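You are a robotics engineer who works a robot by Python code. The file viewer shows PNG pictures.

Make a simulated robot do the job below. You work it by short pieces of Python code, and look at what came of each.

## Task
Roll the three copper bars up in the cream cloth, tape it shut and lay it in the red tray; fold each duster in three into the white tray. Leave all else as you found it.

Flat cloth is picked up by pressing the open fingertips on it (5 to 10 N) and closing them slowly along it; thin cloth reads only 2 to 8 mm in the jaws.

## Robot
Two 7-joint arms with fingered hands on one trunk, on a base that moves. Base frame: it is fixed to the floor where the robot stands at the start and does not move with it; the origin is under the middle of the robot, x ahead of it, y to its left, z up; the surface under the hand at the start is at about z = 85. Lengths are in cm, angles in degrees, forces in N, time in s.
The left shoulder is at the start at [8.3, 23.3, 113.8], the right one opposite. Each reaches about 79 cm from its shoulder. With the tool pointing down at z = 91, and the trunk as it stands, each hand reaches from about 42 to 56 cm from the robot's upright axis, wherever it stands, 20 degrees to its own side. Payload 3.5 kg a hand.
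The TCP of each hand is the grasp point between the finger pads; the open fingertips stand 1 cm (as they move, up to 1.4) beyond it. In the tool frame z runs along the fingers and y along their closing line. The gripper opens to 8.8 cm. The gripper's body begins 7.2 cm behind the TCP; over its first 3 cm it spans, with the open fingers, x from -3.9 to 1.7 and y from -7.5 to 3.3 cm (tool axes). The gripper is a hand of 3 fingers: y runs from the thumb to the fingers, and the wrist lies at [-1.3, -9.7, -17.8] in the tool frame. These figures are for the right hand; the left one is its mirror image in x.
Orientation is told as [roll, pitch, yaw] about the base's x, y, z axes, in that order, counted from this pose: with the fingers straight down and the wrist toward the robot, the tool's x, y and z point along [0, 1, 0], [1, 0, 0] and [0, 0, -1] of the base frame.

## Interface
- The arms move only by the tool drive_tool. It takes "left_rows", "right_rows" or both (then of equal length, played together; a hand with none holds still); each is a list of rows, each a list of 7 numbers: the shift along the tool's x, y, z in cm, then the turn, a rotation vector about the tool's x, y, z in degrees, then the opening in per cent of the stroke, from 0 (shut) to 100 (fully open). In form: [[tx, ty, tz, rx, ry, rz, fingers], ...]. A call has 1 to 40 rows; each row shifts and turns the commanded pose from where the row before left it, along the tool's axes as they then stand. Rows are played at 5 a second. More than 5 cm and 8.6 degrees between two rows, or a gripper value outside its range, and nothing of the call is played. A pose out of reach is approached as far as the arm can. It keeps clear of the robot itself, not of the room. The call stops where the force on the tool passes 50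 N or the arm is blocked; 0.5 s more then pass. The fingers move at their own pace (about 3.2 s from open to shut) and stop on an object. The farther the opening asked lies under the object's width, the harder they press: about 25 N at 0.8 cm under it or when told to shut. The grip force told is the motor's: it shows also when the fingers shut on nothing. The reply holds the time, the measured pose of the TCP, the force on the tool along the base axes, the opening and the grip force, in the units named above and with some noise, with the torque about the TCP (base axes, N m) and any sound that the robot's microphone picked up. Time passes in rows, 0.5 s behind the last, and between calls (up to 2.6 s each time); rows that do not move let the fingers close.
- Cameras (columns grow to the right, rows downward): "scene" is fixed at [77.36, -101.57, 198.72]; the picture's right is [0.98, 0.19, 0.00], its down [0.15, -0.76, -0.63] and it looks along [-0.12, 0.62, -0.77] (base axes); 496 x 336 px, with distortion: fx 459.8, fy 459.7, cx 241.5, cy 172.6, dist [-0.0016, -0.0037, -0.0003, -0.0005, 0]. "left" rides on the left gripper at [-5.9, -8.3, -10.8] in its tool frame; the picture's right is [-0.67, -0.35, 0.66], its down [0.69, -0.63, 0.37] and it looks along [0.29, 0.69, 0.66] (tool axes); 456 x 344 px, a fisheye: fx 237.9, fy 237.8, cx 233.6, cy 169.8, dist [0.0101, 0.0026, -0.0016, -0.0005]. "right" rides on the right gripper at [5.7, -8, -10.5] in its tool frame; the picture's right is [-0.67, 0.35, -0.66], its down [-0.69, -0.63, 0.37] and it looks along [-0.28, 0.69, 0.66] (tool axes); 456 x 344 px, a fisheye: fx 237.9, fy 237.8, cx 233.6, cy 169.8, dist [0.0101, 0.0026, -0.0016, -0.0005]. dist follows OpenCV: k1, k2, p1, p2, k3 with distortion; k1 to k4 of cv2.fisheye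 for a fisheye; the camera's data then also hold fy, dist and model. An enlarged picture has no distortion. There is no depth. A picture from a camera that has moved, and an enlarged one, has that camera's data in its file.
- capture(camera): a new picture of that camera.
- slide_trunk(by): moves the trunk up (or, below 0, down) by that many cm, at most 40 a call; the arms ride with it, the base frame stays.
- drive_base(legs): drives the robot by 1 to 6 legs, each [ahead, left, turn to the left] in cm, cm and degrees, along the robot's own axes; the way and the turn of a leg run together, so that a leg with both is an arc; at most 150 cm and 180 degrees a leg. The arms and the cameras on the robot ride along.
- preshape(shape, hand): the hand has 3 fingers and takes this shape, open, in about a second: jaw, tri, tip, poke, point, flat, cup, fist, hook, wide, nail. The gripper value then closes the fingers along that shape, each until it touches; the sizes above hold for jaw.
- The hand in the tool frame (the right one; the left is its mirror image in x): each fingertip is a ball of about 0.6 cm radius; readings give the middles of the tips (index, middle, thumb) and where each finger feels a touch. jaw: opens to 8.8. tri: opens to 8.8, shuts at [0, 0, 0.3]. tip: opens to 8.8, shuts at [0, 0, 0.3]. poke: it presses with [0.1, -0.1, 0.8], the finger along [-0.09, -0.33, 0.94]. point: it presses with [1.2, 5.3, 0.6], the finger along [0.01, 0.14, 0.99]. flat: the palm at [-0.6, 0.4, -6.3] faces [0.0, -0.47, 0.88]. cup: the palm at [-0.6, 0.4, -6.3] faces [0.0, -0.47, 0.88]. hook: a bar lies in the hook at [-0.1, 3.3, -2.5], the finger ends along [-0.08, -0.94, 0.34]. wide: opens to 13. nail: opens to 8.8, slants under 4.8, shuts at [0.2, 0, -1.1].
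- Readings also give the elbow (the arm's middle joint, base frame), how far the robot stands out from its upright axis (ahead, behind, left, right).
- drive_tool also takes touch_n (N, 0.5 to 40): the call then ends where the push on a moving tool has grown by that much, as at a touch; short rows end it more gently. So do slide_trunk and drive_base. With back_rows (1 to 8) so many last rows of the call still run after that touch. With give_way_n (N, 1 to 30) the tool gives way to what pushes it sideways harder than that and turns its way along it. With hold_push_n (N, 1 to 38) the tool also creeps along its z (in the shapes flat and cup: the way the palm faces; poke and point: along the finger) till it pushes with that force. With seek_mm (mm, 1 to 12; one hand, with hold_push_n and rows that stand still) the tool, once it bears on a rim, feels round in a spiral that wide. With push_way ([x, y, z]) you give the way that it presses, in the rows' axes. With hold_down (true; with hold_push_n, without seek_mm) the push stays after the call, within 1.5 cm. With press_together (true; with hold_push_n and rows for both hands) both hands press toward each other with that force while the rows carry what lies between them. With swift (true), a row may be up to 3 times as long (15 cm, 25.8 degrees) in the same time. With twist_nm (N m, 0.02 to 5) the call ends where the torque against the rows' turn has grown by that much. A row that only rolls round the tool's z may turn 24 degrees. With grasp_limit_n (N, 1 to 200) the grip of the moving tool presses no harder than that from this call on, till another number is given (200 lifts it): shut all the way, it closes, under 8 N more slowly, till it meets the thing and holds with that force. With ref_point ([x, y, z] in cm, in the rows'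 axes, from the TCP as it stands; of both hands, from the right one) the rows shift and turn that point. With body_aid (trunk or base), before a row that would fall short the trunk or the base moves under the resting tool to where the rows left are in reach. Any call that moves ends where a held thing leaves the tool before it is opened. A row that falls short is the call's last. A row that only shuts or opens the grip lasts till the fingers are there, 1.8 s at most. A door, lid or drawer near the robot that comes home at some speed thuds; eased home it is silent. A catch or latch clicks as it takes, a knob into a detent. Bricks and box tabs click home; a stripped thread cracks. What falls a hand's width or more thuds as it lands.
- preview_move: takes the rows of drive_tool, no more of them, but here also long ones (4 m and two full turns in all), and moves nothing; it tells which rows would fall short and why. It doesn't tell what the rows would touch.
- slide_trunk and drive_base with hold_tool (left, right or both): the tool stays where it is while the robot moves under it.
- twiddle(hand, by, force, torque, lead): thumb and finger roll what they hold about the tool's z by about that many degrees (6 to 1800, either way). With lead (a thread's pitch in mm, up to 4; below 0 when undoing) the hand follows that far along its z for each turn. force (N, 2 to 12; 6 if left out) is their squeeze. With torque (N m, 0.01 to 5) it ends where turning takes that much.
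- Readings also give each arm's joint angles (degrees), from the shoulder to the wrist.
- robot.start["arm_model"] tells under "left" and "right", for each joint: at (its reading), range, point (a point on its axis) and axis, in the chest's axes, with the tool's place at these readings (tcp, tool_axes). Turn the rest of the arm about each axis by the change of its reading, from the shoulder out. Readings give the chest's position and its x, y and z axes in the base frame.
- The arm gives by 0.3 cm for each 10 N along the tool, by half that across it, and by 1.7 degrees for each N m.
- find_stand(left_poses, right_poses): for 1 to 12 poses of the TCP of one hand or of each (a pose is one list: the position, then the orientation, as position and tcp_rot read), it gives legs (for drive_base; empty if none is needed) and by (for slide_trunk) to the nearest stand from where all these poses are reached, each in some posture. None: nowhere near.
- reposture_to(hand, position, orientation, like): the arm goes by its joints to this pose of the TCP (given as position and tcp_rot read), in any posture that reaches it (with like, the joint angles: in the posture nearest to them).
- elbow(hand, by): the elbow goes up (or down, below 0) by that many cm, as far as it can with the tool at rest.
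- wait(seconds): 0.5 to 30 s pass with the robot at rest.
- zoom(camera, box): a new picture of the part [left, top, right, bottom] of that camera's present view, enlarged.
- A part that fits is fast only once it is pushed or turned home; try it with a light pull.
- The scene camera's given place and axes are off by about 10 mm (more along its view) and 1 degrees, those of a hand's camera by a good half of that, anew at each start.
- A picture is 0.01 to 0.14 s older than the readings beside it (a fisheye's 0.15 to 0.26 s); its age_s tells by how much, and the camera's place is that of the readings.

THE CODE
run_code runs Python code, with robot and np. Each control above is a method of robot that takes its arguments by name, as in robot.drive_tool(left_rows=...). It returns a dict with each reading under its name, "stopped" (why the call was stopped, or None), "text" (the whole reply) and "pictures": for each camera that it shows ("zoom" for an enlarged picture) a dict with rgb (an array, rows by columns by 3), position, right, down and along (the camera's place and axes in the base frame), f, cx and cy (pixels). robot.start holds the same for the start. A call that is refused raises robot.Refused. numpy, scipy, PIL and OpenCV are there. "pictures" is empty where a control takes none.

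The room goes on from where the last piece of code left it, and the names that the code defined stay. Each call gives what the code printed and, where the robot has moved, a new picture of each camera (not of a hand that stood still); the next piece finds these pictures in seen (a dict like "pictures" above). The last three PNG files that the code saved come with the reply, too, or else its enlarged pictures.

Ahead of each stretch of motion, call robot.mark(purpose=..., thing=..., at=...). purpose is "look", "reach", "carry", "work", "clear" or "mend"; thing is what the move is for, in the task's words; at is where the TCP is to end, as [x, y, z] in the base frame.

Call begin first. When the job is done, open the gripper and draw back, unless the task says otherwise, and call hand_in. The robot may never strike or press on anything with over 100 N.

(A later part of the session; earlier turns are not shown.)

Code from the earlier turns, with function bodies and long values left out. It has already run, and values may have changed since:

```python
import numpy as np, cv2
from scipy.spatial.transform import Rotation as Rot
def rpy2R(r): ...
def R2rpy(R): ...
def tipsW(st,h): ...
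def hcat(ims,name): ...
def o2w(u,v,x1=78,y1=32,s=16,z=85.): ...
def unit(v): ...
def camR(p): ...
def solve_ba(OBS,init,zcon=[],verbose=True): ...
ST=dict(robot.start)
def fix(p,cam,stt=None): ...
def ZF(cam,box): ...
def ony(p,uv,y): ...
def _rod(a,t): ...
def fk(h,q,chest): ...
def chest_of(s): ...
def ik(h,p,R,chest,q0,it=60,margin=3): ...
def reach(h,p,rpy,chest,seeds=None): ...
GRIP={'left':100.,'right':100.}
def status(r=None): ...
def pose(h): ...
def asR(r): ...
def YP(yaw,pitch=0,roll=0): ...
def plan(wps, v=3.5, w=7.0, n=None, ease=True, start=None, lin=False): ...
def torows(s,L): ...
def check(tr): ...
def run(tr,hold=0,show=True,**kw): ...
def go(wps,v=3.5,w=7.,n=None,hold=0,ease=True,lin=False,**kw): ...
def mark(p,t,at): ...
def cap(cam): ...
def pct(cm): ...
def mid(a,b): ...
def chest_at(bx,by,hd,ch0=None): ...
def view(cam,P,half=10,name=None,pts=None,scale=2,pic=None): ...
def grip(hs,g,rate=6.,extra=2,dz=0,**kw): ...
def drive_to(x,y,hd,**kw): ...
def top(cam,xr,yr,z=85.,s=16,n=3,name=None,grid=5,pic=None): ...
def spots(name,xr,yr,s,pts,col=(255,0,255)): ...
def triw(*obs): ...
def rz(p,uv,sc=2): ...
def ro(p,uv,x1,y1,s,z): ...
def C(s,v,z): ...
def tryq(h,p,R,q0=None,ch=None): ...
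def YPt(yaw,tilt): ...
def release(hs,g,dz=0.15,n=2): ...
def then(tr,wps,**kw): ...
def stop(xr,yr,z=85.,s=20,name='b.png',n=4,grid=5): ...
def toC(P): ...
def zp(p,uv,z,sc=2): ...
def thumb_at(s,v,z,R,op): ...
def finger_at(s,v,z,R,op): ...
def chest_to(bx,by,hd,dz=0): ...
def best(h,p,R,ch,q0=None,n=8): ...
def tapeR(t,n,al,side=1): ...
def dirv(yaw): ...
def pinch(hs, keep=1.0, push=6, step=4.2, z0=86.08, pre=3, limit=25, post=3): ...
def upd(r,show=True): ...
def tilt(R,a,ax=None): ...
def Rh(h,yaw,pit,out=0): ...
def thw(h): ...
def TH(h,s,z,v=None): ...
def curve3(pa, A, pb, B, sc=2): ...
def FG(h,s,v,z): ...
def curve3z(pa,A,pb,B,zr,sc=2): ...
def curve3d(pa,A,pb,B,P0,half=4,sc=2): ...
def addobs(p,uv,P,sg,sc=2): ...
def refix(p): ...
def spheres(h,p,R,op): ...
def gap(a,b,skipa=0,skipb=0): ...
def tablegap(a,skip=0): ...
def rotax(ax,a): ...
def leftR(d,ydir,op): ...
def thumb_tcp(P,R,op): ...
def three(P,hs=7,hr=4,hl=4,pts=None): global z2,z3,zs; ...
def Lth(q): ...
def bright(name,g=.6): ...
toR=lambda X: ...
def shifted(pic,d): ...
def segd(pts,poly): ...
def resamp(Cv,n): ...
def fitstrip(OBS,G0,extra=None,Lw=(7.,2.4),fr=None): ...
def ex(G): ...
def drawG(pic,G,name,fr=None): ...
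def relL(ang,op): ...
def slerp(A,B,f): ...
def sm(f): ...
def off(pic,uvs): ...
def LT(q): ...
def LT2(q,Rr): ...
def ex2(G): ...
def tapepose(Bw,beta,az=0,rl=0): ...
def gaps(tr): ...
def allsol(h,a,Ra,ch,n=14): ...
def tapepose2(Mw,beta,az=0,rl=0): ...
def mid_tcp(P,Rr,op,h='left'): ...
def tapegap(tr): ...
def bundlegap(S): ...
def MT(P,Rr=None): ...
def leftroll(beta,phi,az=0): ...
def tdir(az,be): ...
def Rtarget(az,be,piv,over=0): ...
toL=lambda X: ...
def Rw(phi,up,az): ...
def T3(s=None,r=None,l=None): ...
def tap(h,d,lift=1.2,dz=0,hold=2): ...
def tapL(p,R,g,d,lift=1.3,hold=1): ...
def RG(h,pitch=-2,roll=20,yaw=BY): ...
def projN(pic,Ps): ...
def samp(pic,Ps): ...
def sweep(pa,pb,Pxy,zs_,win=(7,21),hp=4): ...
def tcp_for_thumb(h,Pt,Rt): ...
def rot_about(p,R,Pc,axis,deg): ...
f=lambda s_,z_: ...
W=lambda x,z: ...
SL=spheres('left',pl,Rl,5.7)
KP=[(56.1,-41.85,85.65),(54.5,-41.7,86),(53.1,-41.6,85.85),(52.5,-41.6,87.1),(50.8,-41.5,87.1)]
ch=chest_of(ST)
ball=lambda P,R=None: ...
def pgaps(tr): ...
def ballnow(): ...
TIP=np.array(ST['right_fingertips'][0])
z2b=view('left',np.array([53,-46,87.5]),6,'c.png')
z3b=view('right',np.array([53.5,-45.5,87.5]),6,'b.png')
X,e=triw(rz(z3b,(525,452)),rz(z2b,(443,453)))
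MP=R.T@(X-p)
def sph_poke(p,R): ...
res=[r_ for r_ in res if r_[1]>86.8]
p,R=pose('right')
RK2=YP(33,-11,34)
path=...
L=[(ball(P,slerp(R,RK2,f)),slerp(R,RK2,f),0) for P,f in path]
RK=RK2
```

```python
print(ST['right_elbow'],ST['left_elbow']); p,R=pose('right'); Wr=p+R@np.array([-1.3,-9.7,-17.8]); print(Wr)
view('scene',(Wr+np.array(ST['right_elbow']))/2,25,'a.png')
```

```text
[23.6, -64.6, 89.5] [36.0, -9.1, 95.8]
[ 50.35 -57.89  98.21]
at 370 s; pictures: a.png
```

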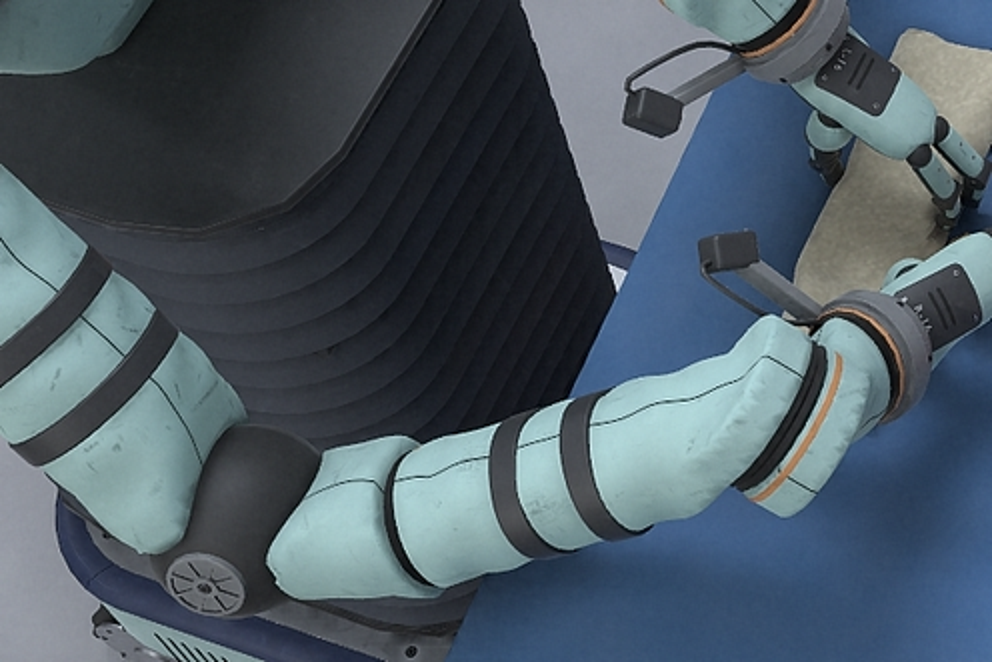

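```python
path=[(54.1,-41.72,86.0),(53.7,-41.7,85.85),(53.3,-41.68,85.8),(53.0,-41.65,85.8),(52.75,-41.62,85.85),(52.7,-41.62,85.85),(52.75,-41.62,86.15),(52.7,-41.62,86.45),(52.55,-41.6,86.75),(52.3,-41.58,86.98),(52.0,-41.55,87.1)]
r=run({'right':[(ball(P),RK,0) for P in path]},hold=1)
print(ballnow()); three(np.array([52.2,-41.7,86.5]),5,4,3.5)
```

```text
t 372.3 stopped: None | base [0.72, -32.05, -6.4]
  l [49.77, -38.71, 86.4] [-0.2, 0.6, -7.3] F [-3.8, -0.8, 1.2] open 5.57 grip 14.5 q [62, 21, -51, 105, 65, -125, 113]
  r [52.14, -41.81, 87.24] [34.0, -11.2, 33.0] F [1.2, 2.9, 0.0] open 0.0 grip 0.0 q [40, 19, -12, 94, 91, -86, 24]
  > left_touch: [[-0.62, 2.84, 0.33], [0.93, 2.8, 0.35], [0.08, -3.16, 0.27]]
  > right joints allow a turn about the tool's z of: [100.0, -100.0]
[ 51.77 -41.61  87.21]
at 372 s; pictures: scene, right, a.png, b.png, c.png
```

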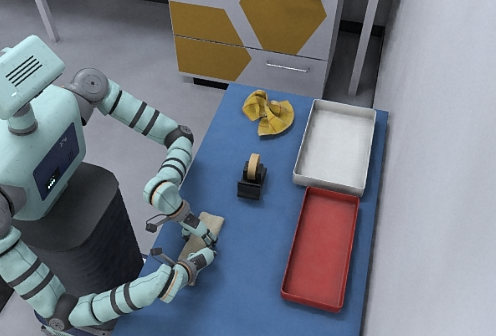

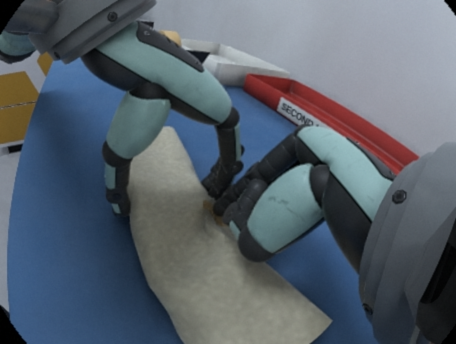

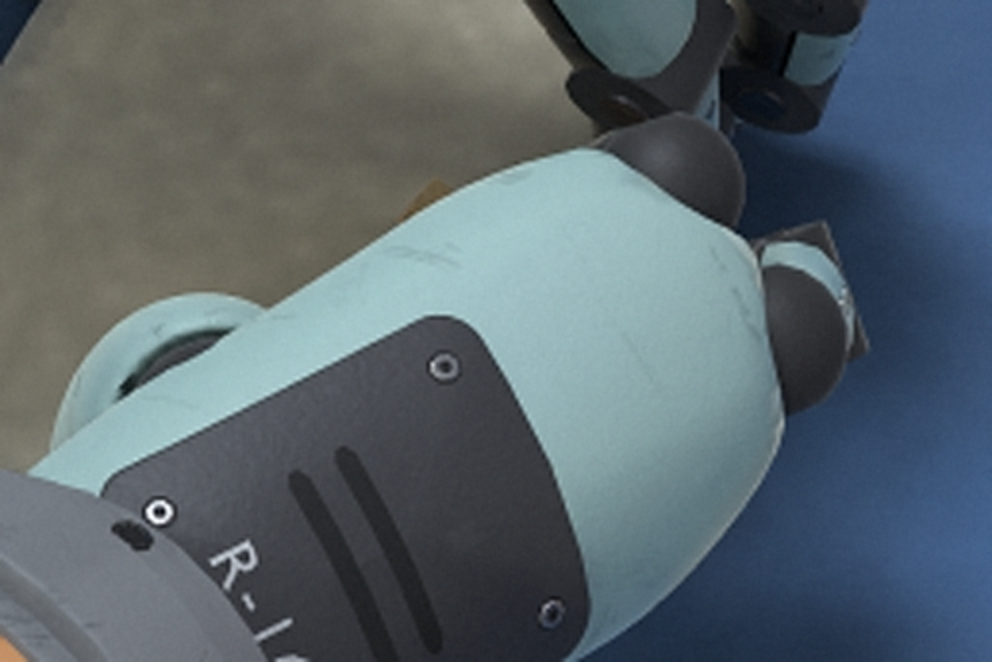

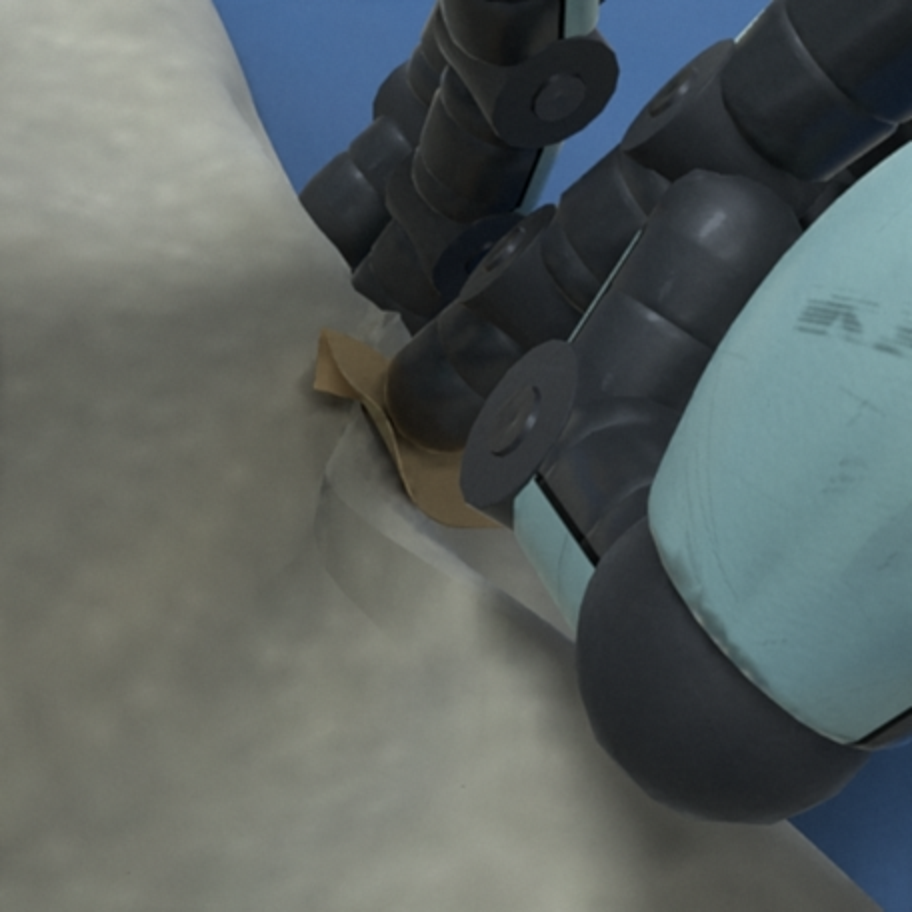

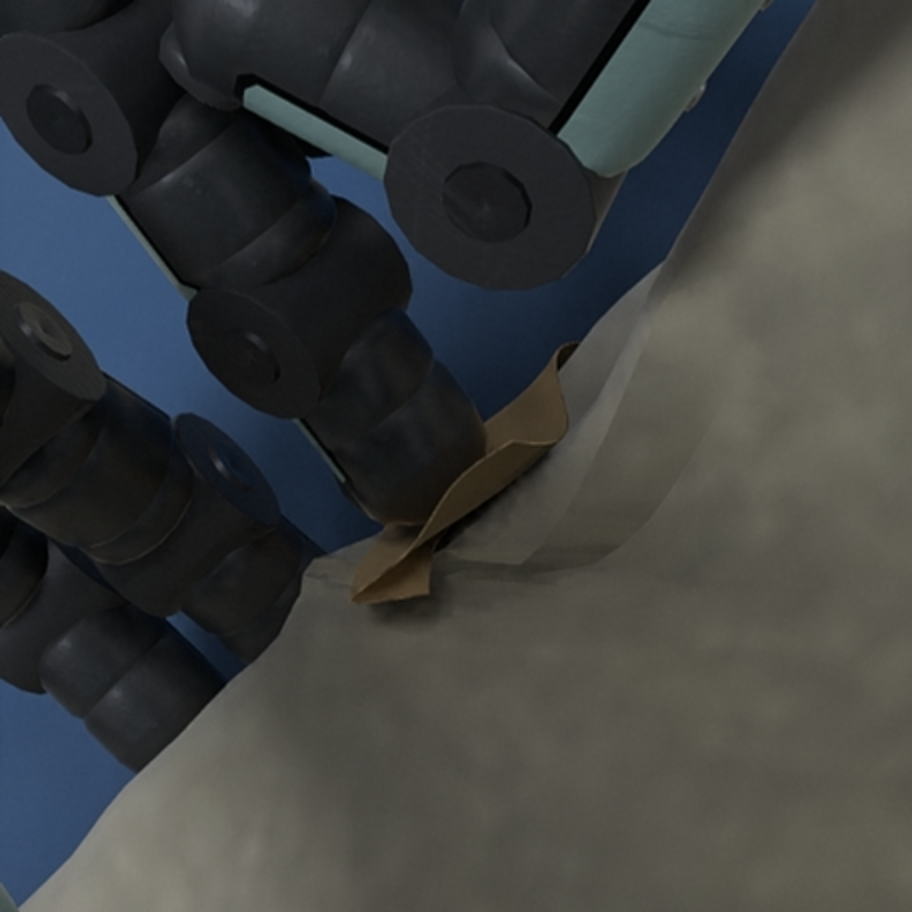

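```python
for k in [dict(r=(322,331),l=(353,598)),dict(r=(316,388),l=(429,594)),dict(r=(412,497),l=(552,445)),dict(r=(365,400),l=(513,441))]:
    X,e=T3(**k); print(k,np.round(X,2),np.round(e,2))
p,R=pose('right')
r=go({'right':[(p+[-.15,0,-.9],R,0)]},v=.15,ease=False,touch_n=7)
print(ballnow()); three(np.array([51.8,-41.7,86.5]),5,4,3.5)
```

```text
{'r': (322, 331), 'l': (353, 598)} [ 51.03 -40.72  87.46] [0.06 0.06]
{'r': (316, 388), 'l': (429, 594)} [ 50.79 -41.09  87.17] [0.03 0.03]
{'r': (412, 497), 'l': (552, 445)} [ 50.88 -42.48  87.11] [0.02 0.02]
{'r': (365, 400), 'l': (513, 441)} [ 50.04 -42.47  88.46] [0.12 0.12]
t 374.2 stopped: stopped in row 7 (right hand): the force on the tool changed by as much as was asked; the commanded pose now lies on the row's line, as far along as the tool got | base [0.72, -32.05, -6.4]
  l [49.77, -38.67, 86.41] [-0.2, 0.7, -7.3] F [-0.2, 1.2, -0.9] open 5.52 grip 13.8 q [62, 21, -51, 105, 65, -125, 113]
  r [52.14, -41.81, 86.93] [34.1, -11.2, 33.0] F [-2.3, -1.1, 0.1] open 0.0 grip 0.1 q [40, 19, -12, 93, 91, -86, 24]
  > left_touch: [[-0.53, 2.9, 0.42], [0.92, 2.87, 0.31], [0.09, -3.01, 0.33]]
  > right joints allow a turn about the tool's z of: [100.0, -100.0]
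  > stopped in row 7 (right hand): the force on the tool changed by as much as was asked; the commanded pose now lies on the row's line, as far along as the tool got
[ 51.86 -41.66  86.79]
at 374 s; pictures: scene, right, a.png, b.png, c.png
```

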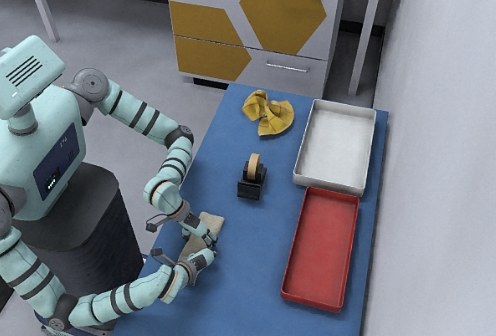

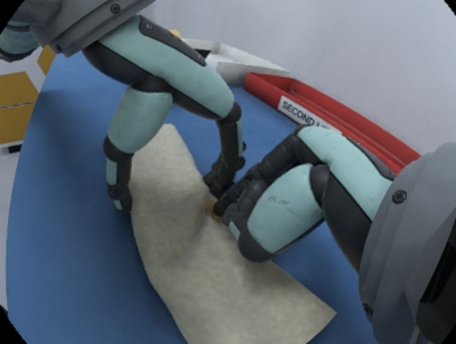

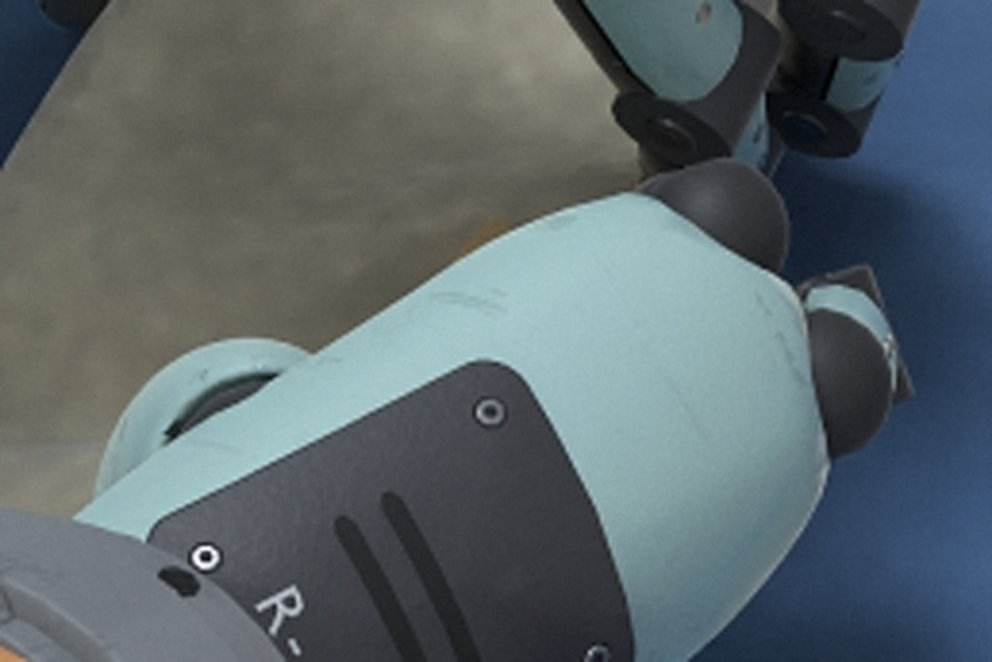

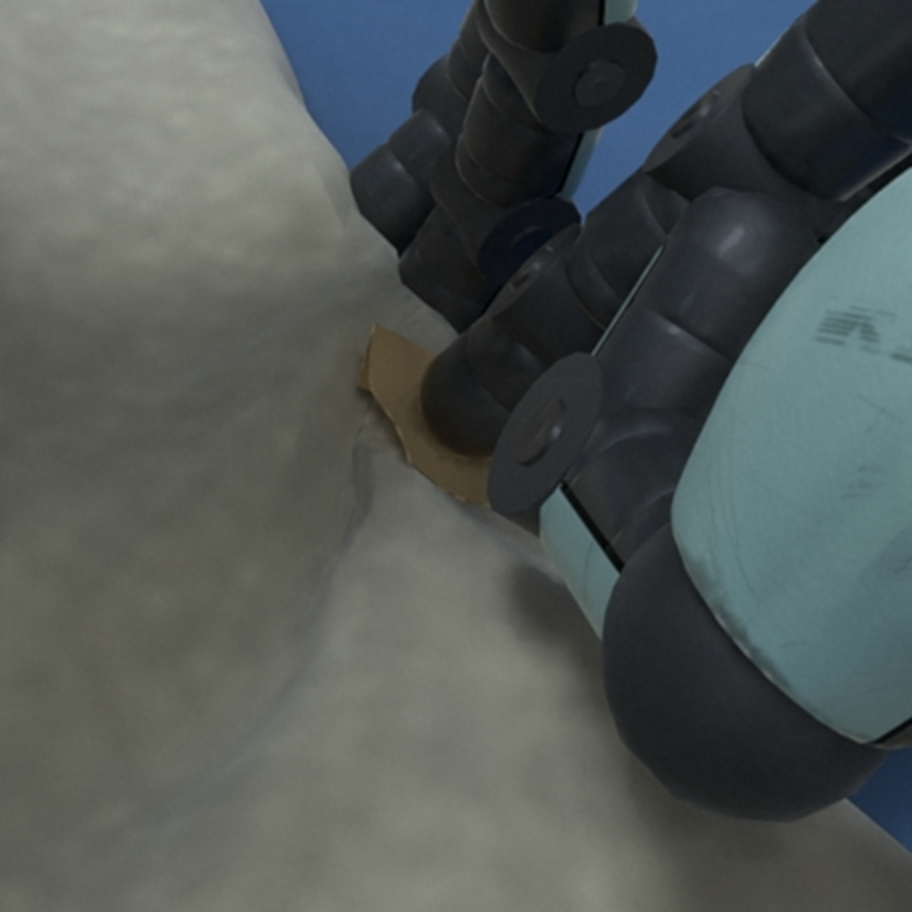

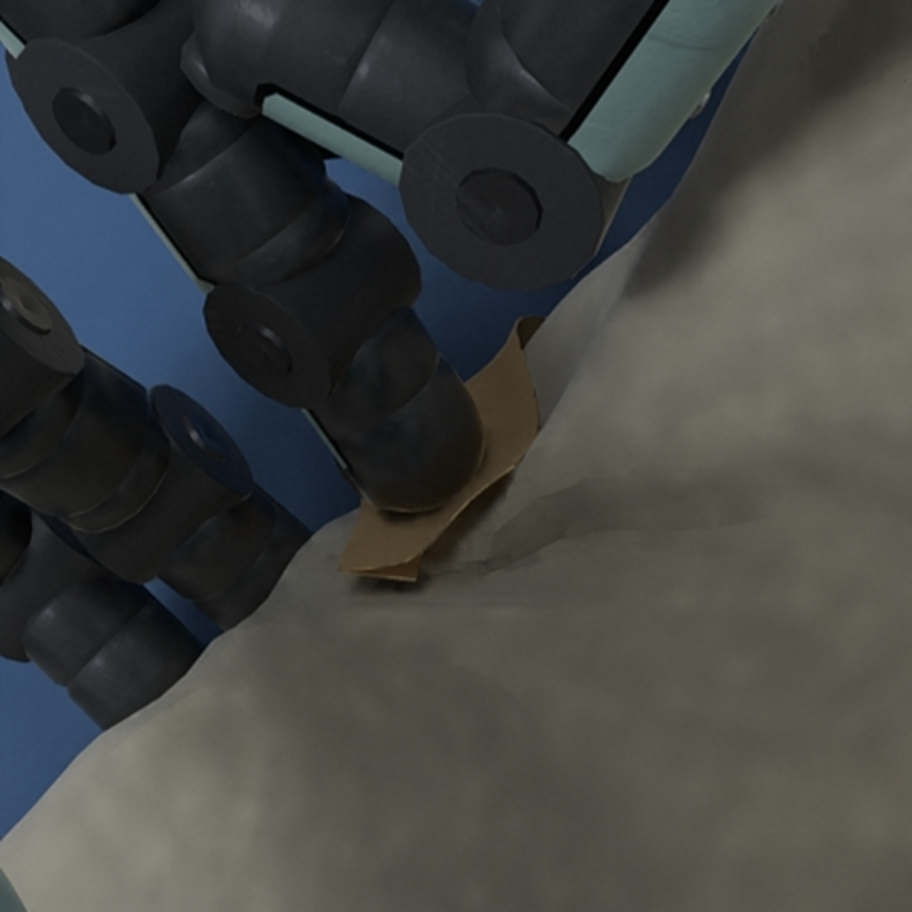

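```python
p,R=pose('right')
r=run({'right':[(p+[-.05,0,-.15],R,0),(p+[-.1,0,-.3],R,0),(p+[-.12,0,-.42],R,0)]},hold=3)
print(ballnow(),r.get('right_mean force')); three(np.array([51.8,-41.7,86.5]),5,4,3.5)
```

```text
t 375.8 stopped: None | base [0.72, -32.05, -6.4]
  l [49.79, -38.69, 86.42] [-0.2, 0.8, -7.3] F [-1.9, 2.4, -1.8] open 5.53 grip 13.7 q [62, 21, -51, 105, 65, -125, 112]
  r [52.05, -41.89, 86.91] [34.1, -11.5, 32.9] F [-1.4, -2.7, 8.1] open 0.0 grip 0.1 q [40, 19, -12, 93, 91, -86, 24]
  > left_touch: [[-0.51, 2.88, 0.35], [0.95, 2.87, 0.26], [0.07, -3.07, 0.27]]
  > right_touch: [[-0.38, 0.34, 0.78], -, -]
  > right joints allow a turn about the tool's z of: [100.0, -100.0]
[ 51.93 -41.48  86.71] [-1.05, -2.75, 8.78]
at 376 s; pictures: scene, a.png, b.png, c.png
```

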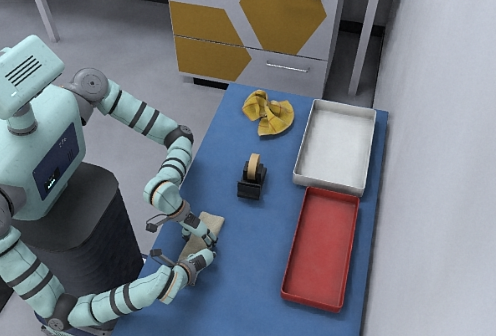

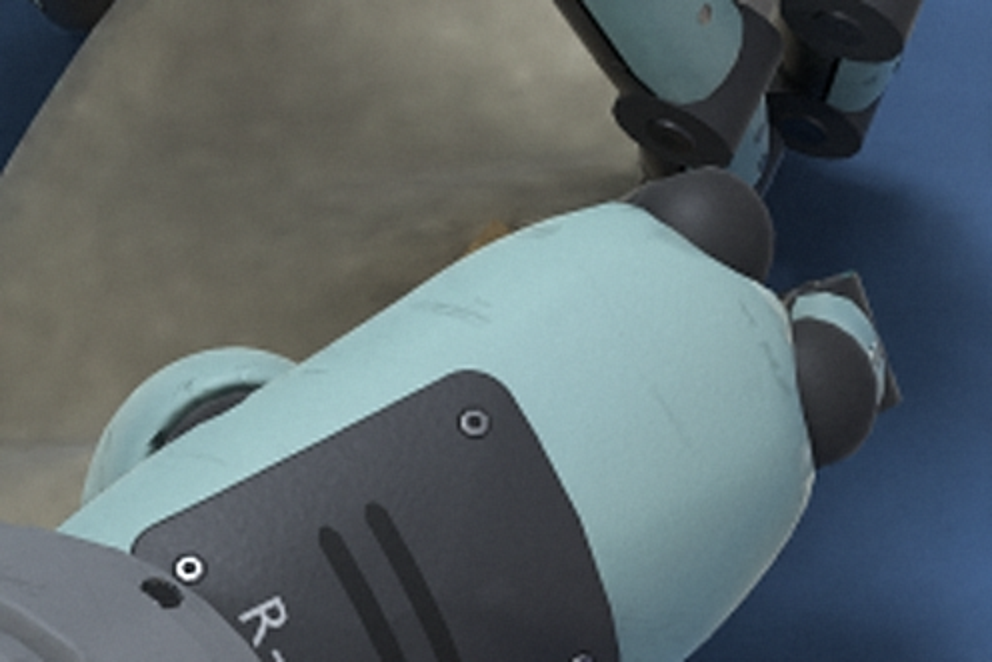

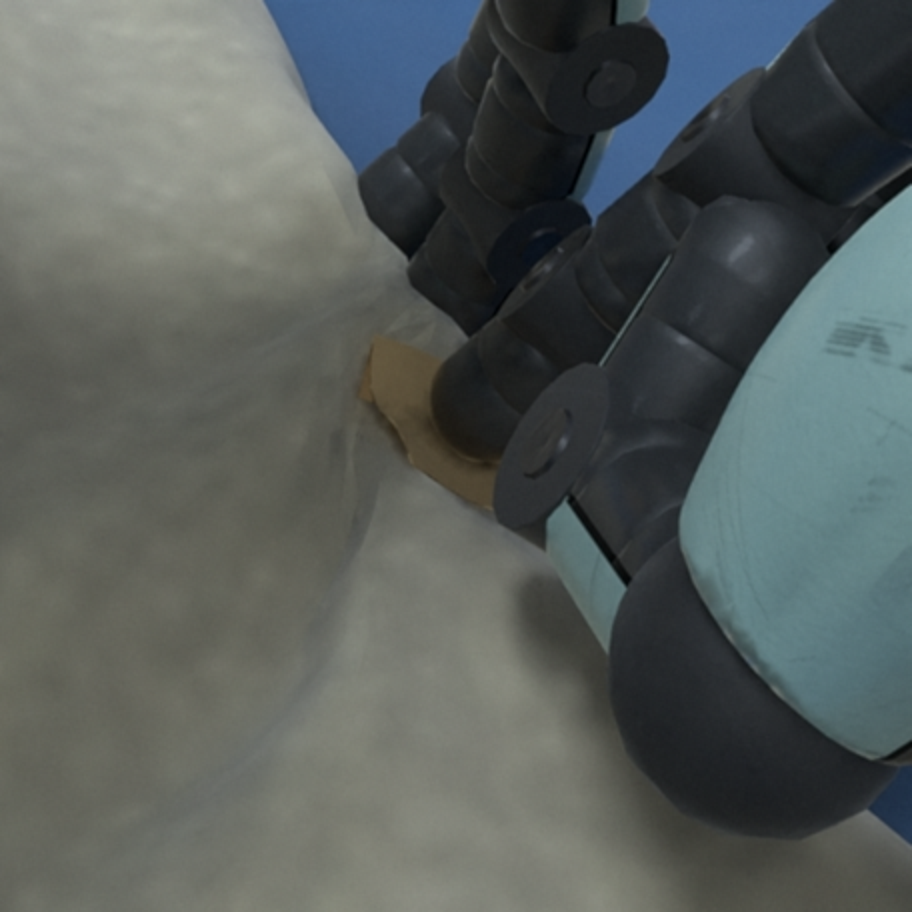

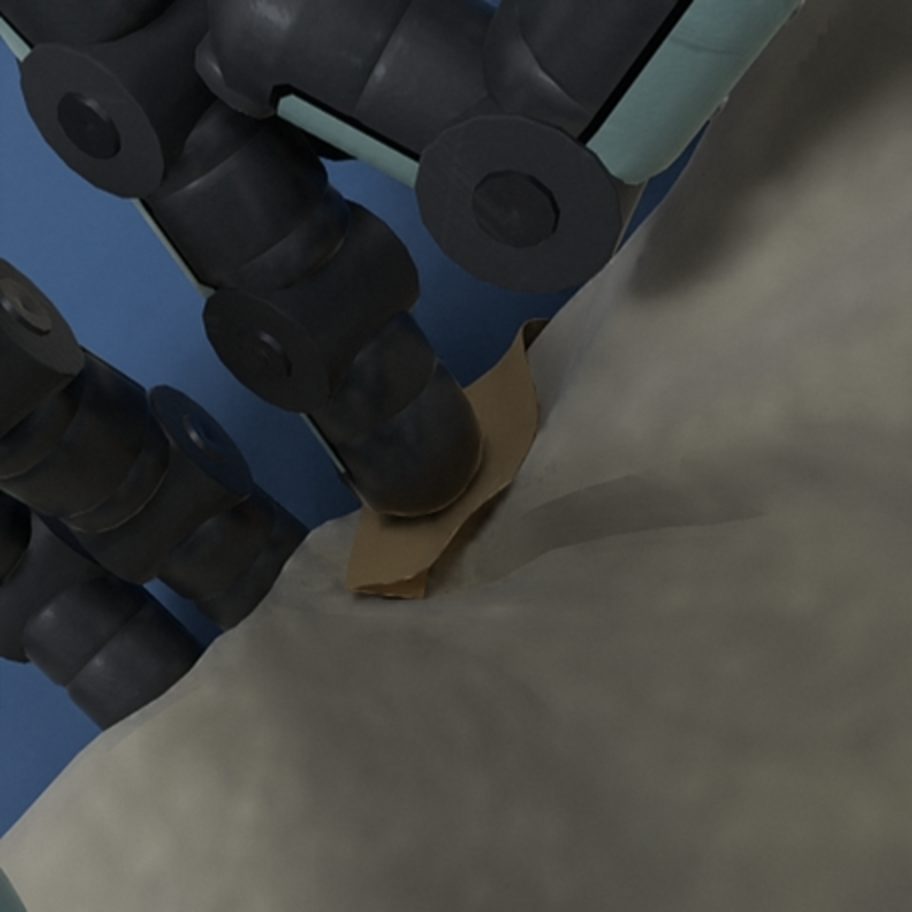

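```python
p,R=pose('right')
d1=np.array([-.62,.2,0]); d2=np.array([-.05,-.8,0])
L=tapL(p,R,0,d1,1.2,1)+tapL(p+d1,R,0,d2,1.2,1)
r=run({'right':L}); print(ballnow(),r.get('right_mean force'))
p,R=pose('right'); mark('clear','tape',p+[1.8,-2.5,2.5])
r=go({'right':[(p+[.3,-.3,1.4],R,0),(p+[2.6,-2.8,2.4],R,0)]},v=1)
three(np.array([52,-41.7,86.3]),5,4,3.5)
```

```text
t 379.5 stopped: None | base [0.72, -32.05, -6.4]
  l [49.77, -38.69, 86.42] [-0.2, 0.7, -7.3] F [-1.0, 0.3, -1.3] open 5.54 grip 13.7 q [62, 21, -51, 105, 65, -125, 112]
  r [51.32, -42.41, 86.84] [34.2, -11.5, 33.0] F [-1.4, -2.3, 8.7] open 0.0 grip 0.1 q [39, 21, -12, 95, 92, -85, 24]
  > left_touch: [[-0.52, 2.93, 0.45], [0.92, 2.87, 0.29], [0.12, -2.95, 0.29]]
  > right_touch: [[-0.2, 0.07, 0.75], -, -]
  > right joints allow a turn about the tool's z of: [100.0, -110.0]
[ 50.92 -42.29  86.82] None
t 381.4 stopped: None | base [0.72, -32.05, -6.4]
  l [49.82, -38.7, 86.44] [-0.2, 0.7, -7.3] F [-2.5, 1.3, -0.9] open 5.54 grip 14.1 q [62, 21, -51, 105, 65, -125, 113]
  r [53.99, -45.3, 88.84] [34.1, -11.2, 33.0] F [-3.6, -1.4, -0.9] open 0.0 grip 0.0 q [44, 23, -10, 89, 98, -88, 23]
  > left_touch: [[-0.53, 2.94, 0.36], [0.93, 2.94, 0.31], [0.09, -2.98, 0.3]]
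  > right joints allow a turn about the tool's z of: [140.0, -80.0]
at 381 s; pictures: scene, right, a.png, b.png, c.png
```

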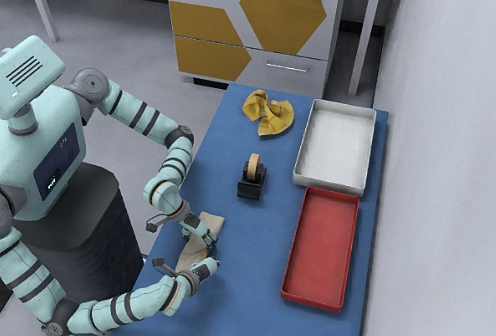

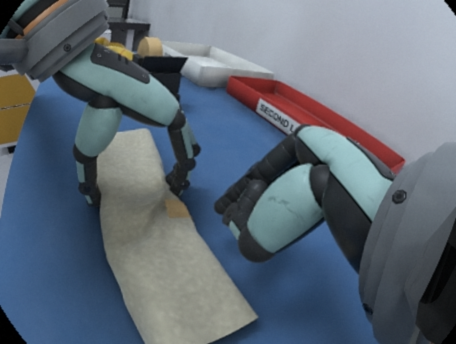

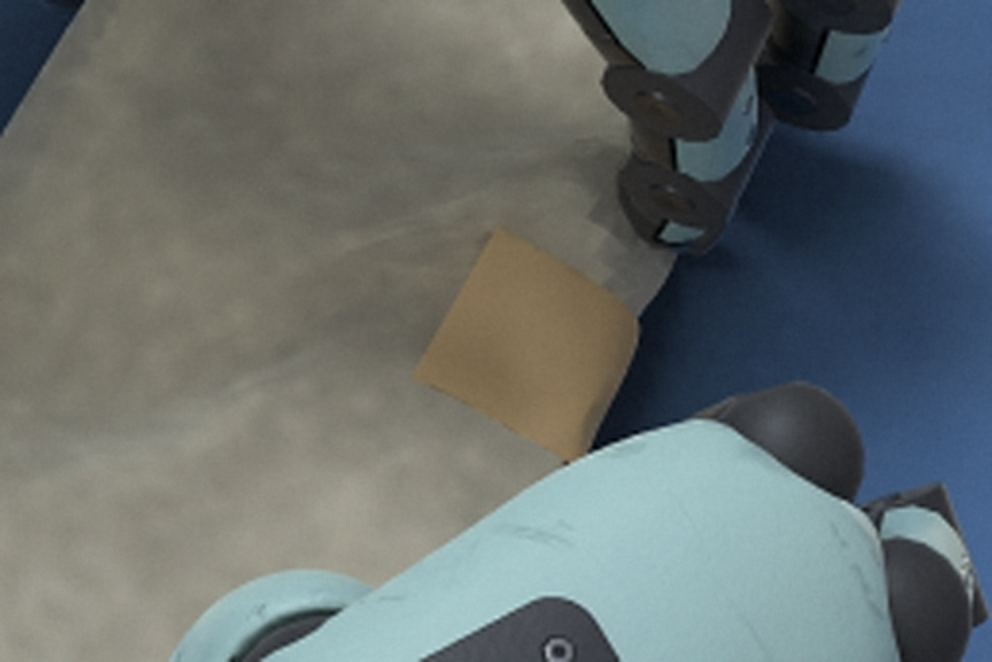

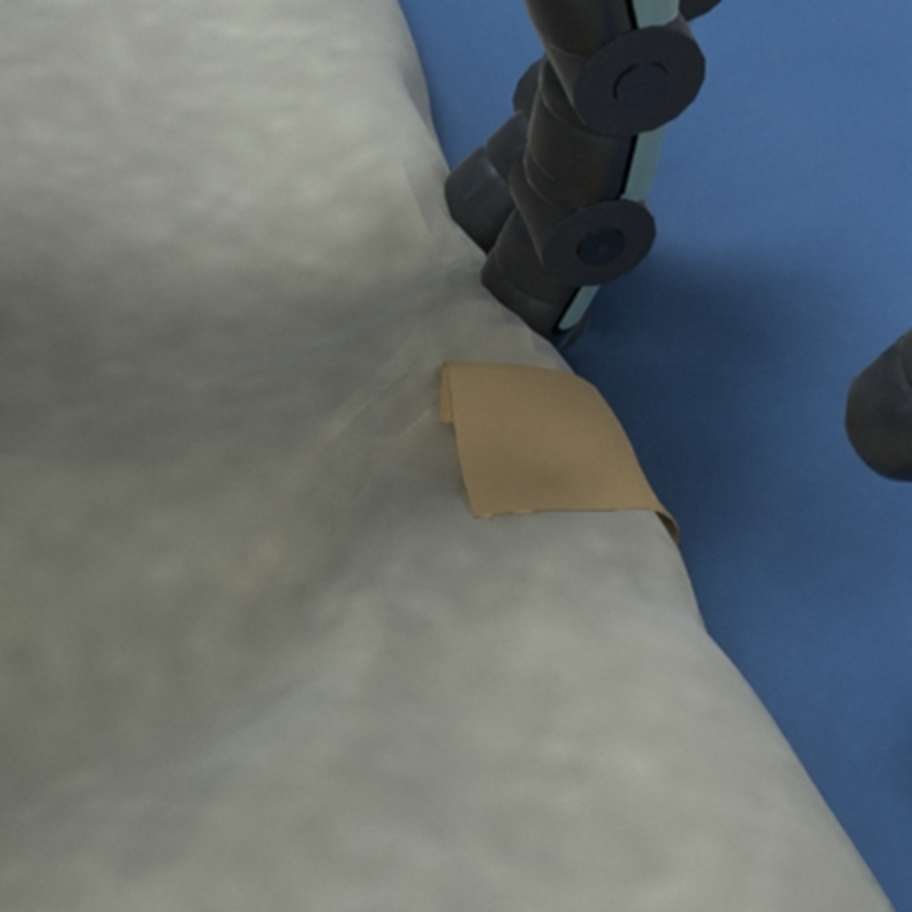

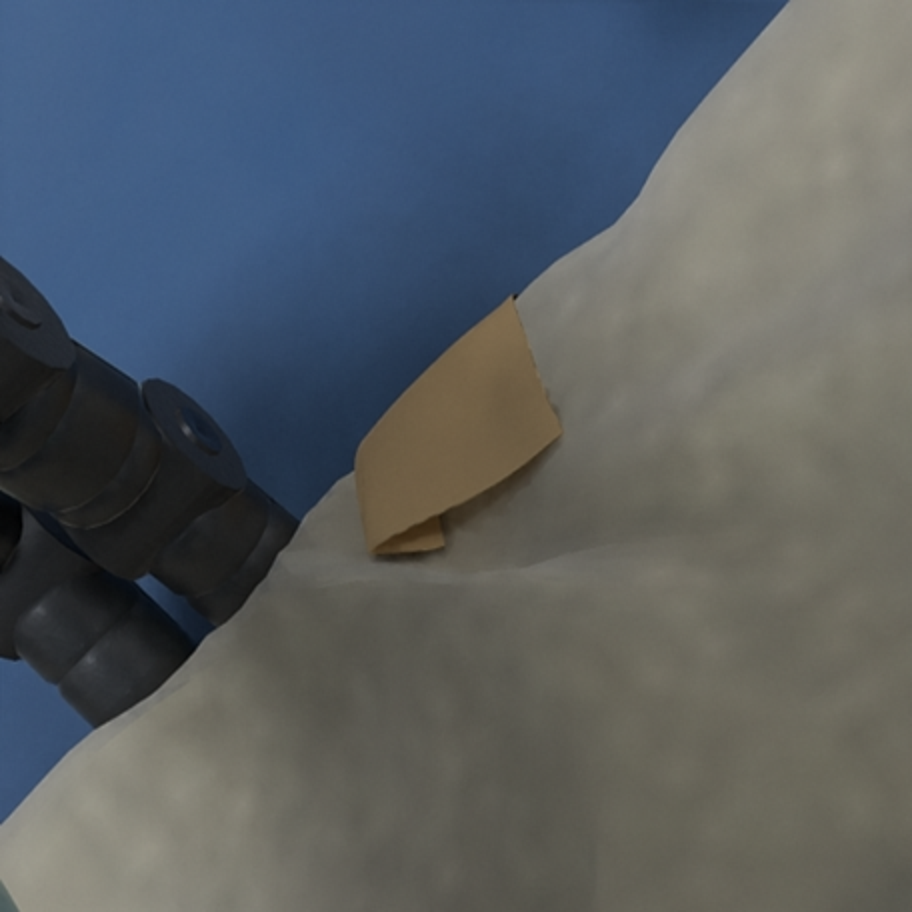

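```python
TIP=np.array(ST['right_fingertips'][0]); print(TIP); TIP=np.array([.15,.1,.33])
mark('work','tape',ball((52.4,-42.2,85.9)))
path=[(53.9,-44.2,88.0),(53.8,-43.1,86.9),(53.6,-42.4,86.1),(53.2,-42.2,85.88),(52.8,-42.15,85.88),(52.5,-42.12,85.88),(52.35,-42.1,85.88),(52.35,-42.1,85.88)]
r=run({'right':[(ball(P),RK,0) for P in path]}); print(ballnow())
path=[(52.9,-42.15,86.0),(52.95,-42.2,86.7),(52.4,-42.2,87.3),(51.9,-42.2,87.2),(51.8,-42.2,86.75),(51.75,-42.2,86.35),(51.75,-42.2,86.35),(51.75,-42.2,86.35)]
p,R=pose('right'); off=p-ball((52.35,-42.1,85.88))
r=run({'right':[(ball(P)+off,R,0) for P in path]}); print(ballnow(),r.get('right_mean force'))
three(np.array([52,-41.7,86.3]),5,4,3.5)
```

```text
[0.17 0.15 0.31]
t 383.5 stopped: None | base [0.72, -32.05, -6.4]
  l [49.73, -38.69, 86.41] [-0.2, 0.8, -7.5] F [-6.3, 2.3, -0.6] open 5.56 grip 14.1 q [62, 21, -51, 105, 65, -125, 113]
  r [52.53, -42.48, 86.12] [34.0, -11.2, 32.9] F [6.2, -4.7, -0.5] open 0.0 grip 0.1 q [40, 20, -12, 92, 92, -85, 22]
  > left_touch: [[-0.52, 2.8, 0.39], [0.89, 2.91, 0.28], [0.19, -2.99, 0.34]]
  > right joints allow a turn about the tool's z of: [100.0, -90.0]
[ 52.68 -42.02  86.02]
t 385.3 stopped: None | base [0.72, -32.05, -6.4]
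  l [49.78, -38.67, 86.4] [-0.2, 0.8, -7.3] F [-2.6, -1.5, -1.7] open 5.56 grip 14.1 q [62, 21, -51, 105, 65, -125, 113]
  r [51.77, -42.44, 86.9] [34.2, -11.4, 32.9] F [-0.8, -1.1, 7.7] open 0.0 grip 0.0 q [39, 20, -12, 94, 92, -86, 24]
  > left_touch: [[-0.6, 2.84, 0.25], [0.93, 2.85, 0.3], [0.09, -3.03, 0.35]]
  > right_touch: [[-0.32, 0.26, 0.72], -, -]
  > right joints allow a turn about the tool's z of: [100.0, -100.0]
[ 51.62 -42.14  86.76] [-0.18, -1.33, 7.94]
at 386 s; pictures: scene, right, a.png, b.png, c.png
```

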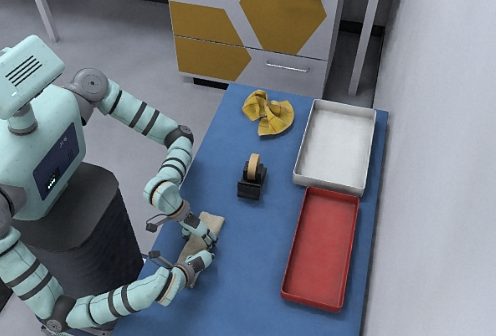

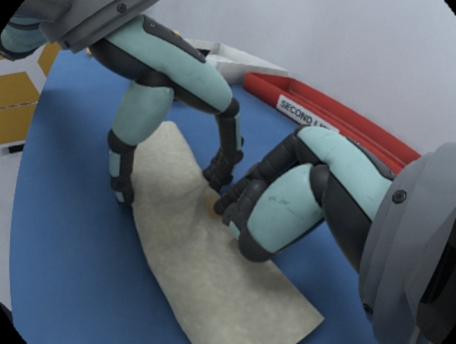

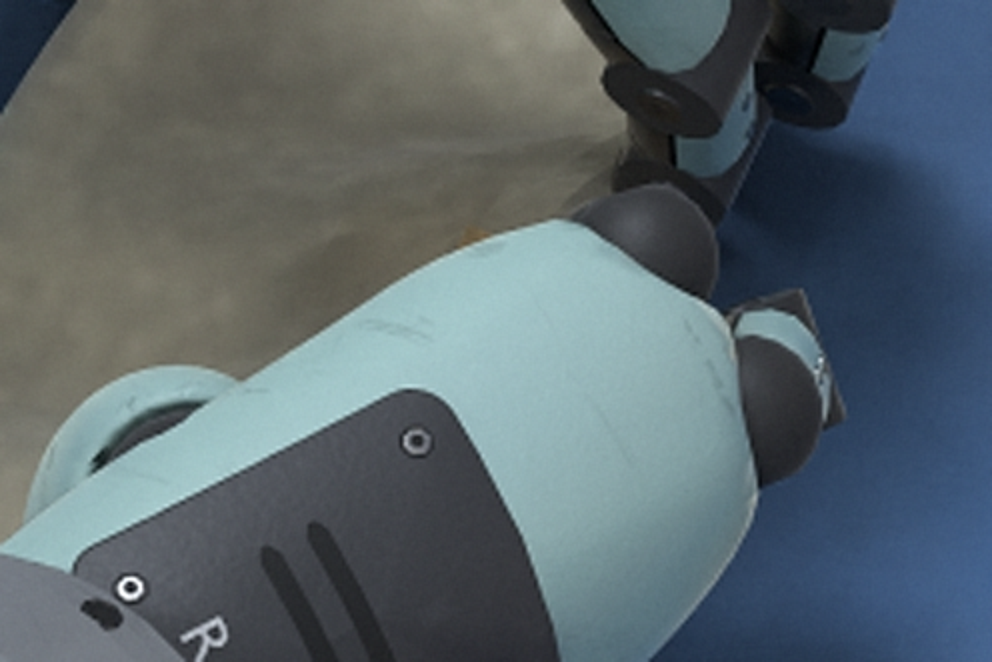

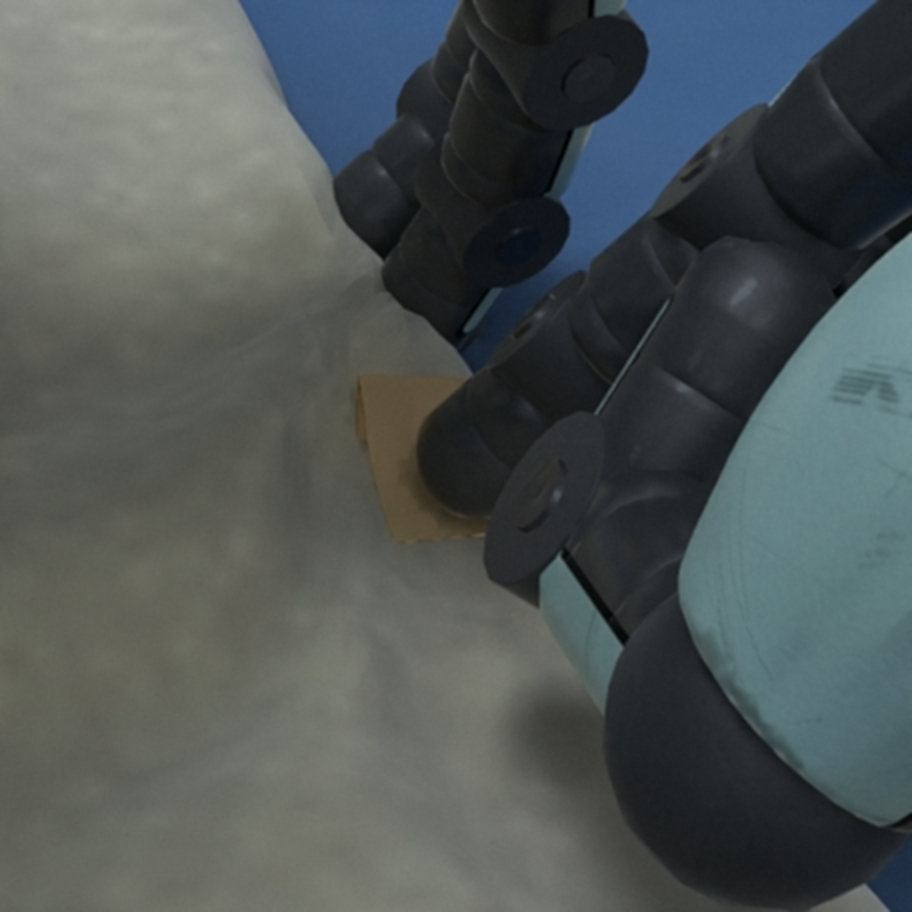

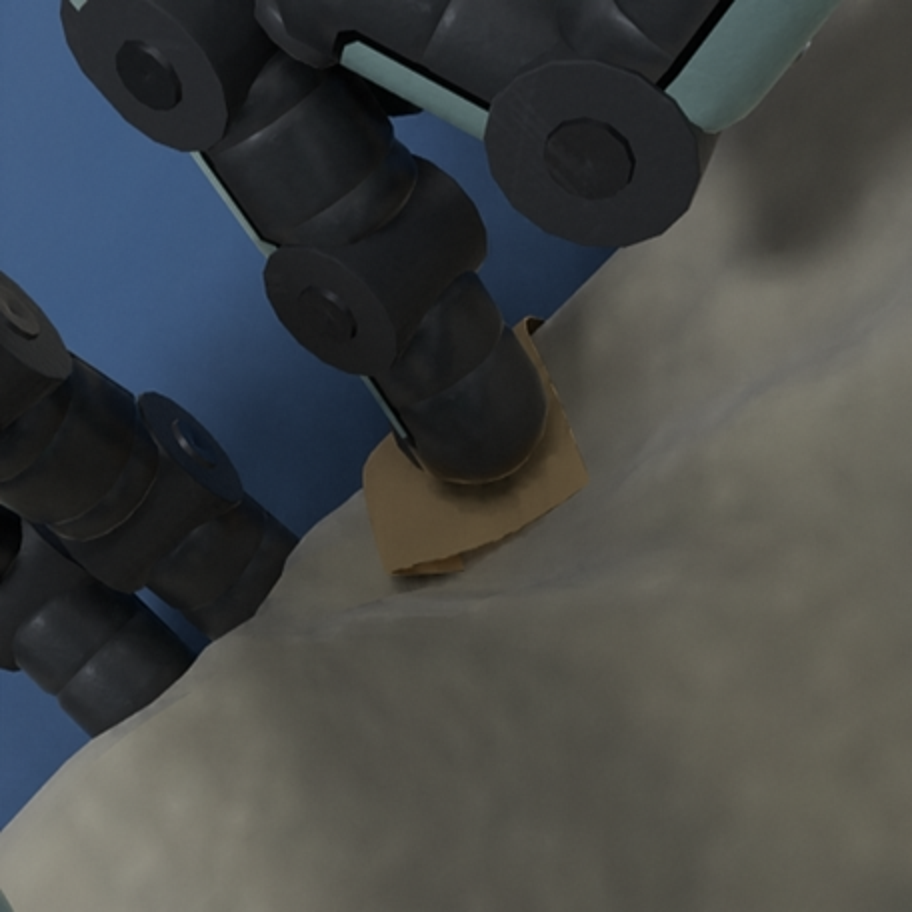

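```python
p,R=pose('right'); pl,Rl=pose('left'); RO=YP(55,-12,8); PO=np.array([56,-65,95.])
mark('clear','tape',PO)
tr=plan({'right':[(p+[.2,-.3,1.8],R,0),(p+[2.5,-7,5],slerp(R,RO,.4),0),(PO,RO,0)]},v=[1.2,2.6,3.5])
N=len(tr['right']); print(N)
LL=[(pl,Rl,GRIP['left'])]*(N-6)+[(pl,Rl,pct(5.9)),(pl,Rl,pct(6.4)),(pl,Rl,pct(6.4)),(pl-[0,0,.15],Rl,pct(6.4)),(pl-[0,0,.3],Rl,pct(6.4)),(pl-[0,0,.38],Rl,pct(6.4))]
tr['left']=LL; t=check(tr)
if 'every row' in t:
    run(tr,hold=1); print(np.round(tipsW(ST,'left'),2),ST['right_elbow'])
    stop((40,62),(-58,-20),85.8,24,'c.png'); view('right',[50,-42,86],9,'b.png')
```

```text
11
preview(11 rows): every row is in reach
left fingertips at the last pose, as now bent (base frame): [[52.9, -39.7, 85.5], [53.2, -38.3, 85.6], [46.3, -38.2, 85.7]]
right fingertips at the last pose, as now bent (base frame): [[55.9, -64.9, 94.6], [56.5, -66.6, 98.4], [55.5, -65.8, 98.1]]
t 388.6 stopped: None | base [0.72, -32.05, -6.4]
  l [49.78, -38.74, 86.03] [-0.2, 0.8, -7.3] F [-0.7, 0.1, -0.4] open 6.5 grip 0.1 q [61, 21, -51, 105, 64, -124, 112]
  r [56.09, -65.06, 94.81] [8.0, -11.6, 54.9] F [-1.5, 0.5, 0.1] open 0.0 grip 0.1 q [53, 42, -1, 73, 119, -111, -6]
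  > left joints allow a turn about the tool's z of: [200.0, -30.0]
  > right joints allow a turn about the tool's z of: [140.0, -50.0]
[[ 53.44 -39.71  85.58]
 [ 53.7  -38.25  85.73]
 [ 45.93 -38.32  85.86]] [25.1, -75.3, 98.8]
at 389 s; pictures: scene, right, left, c.png, b.png
```

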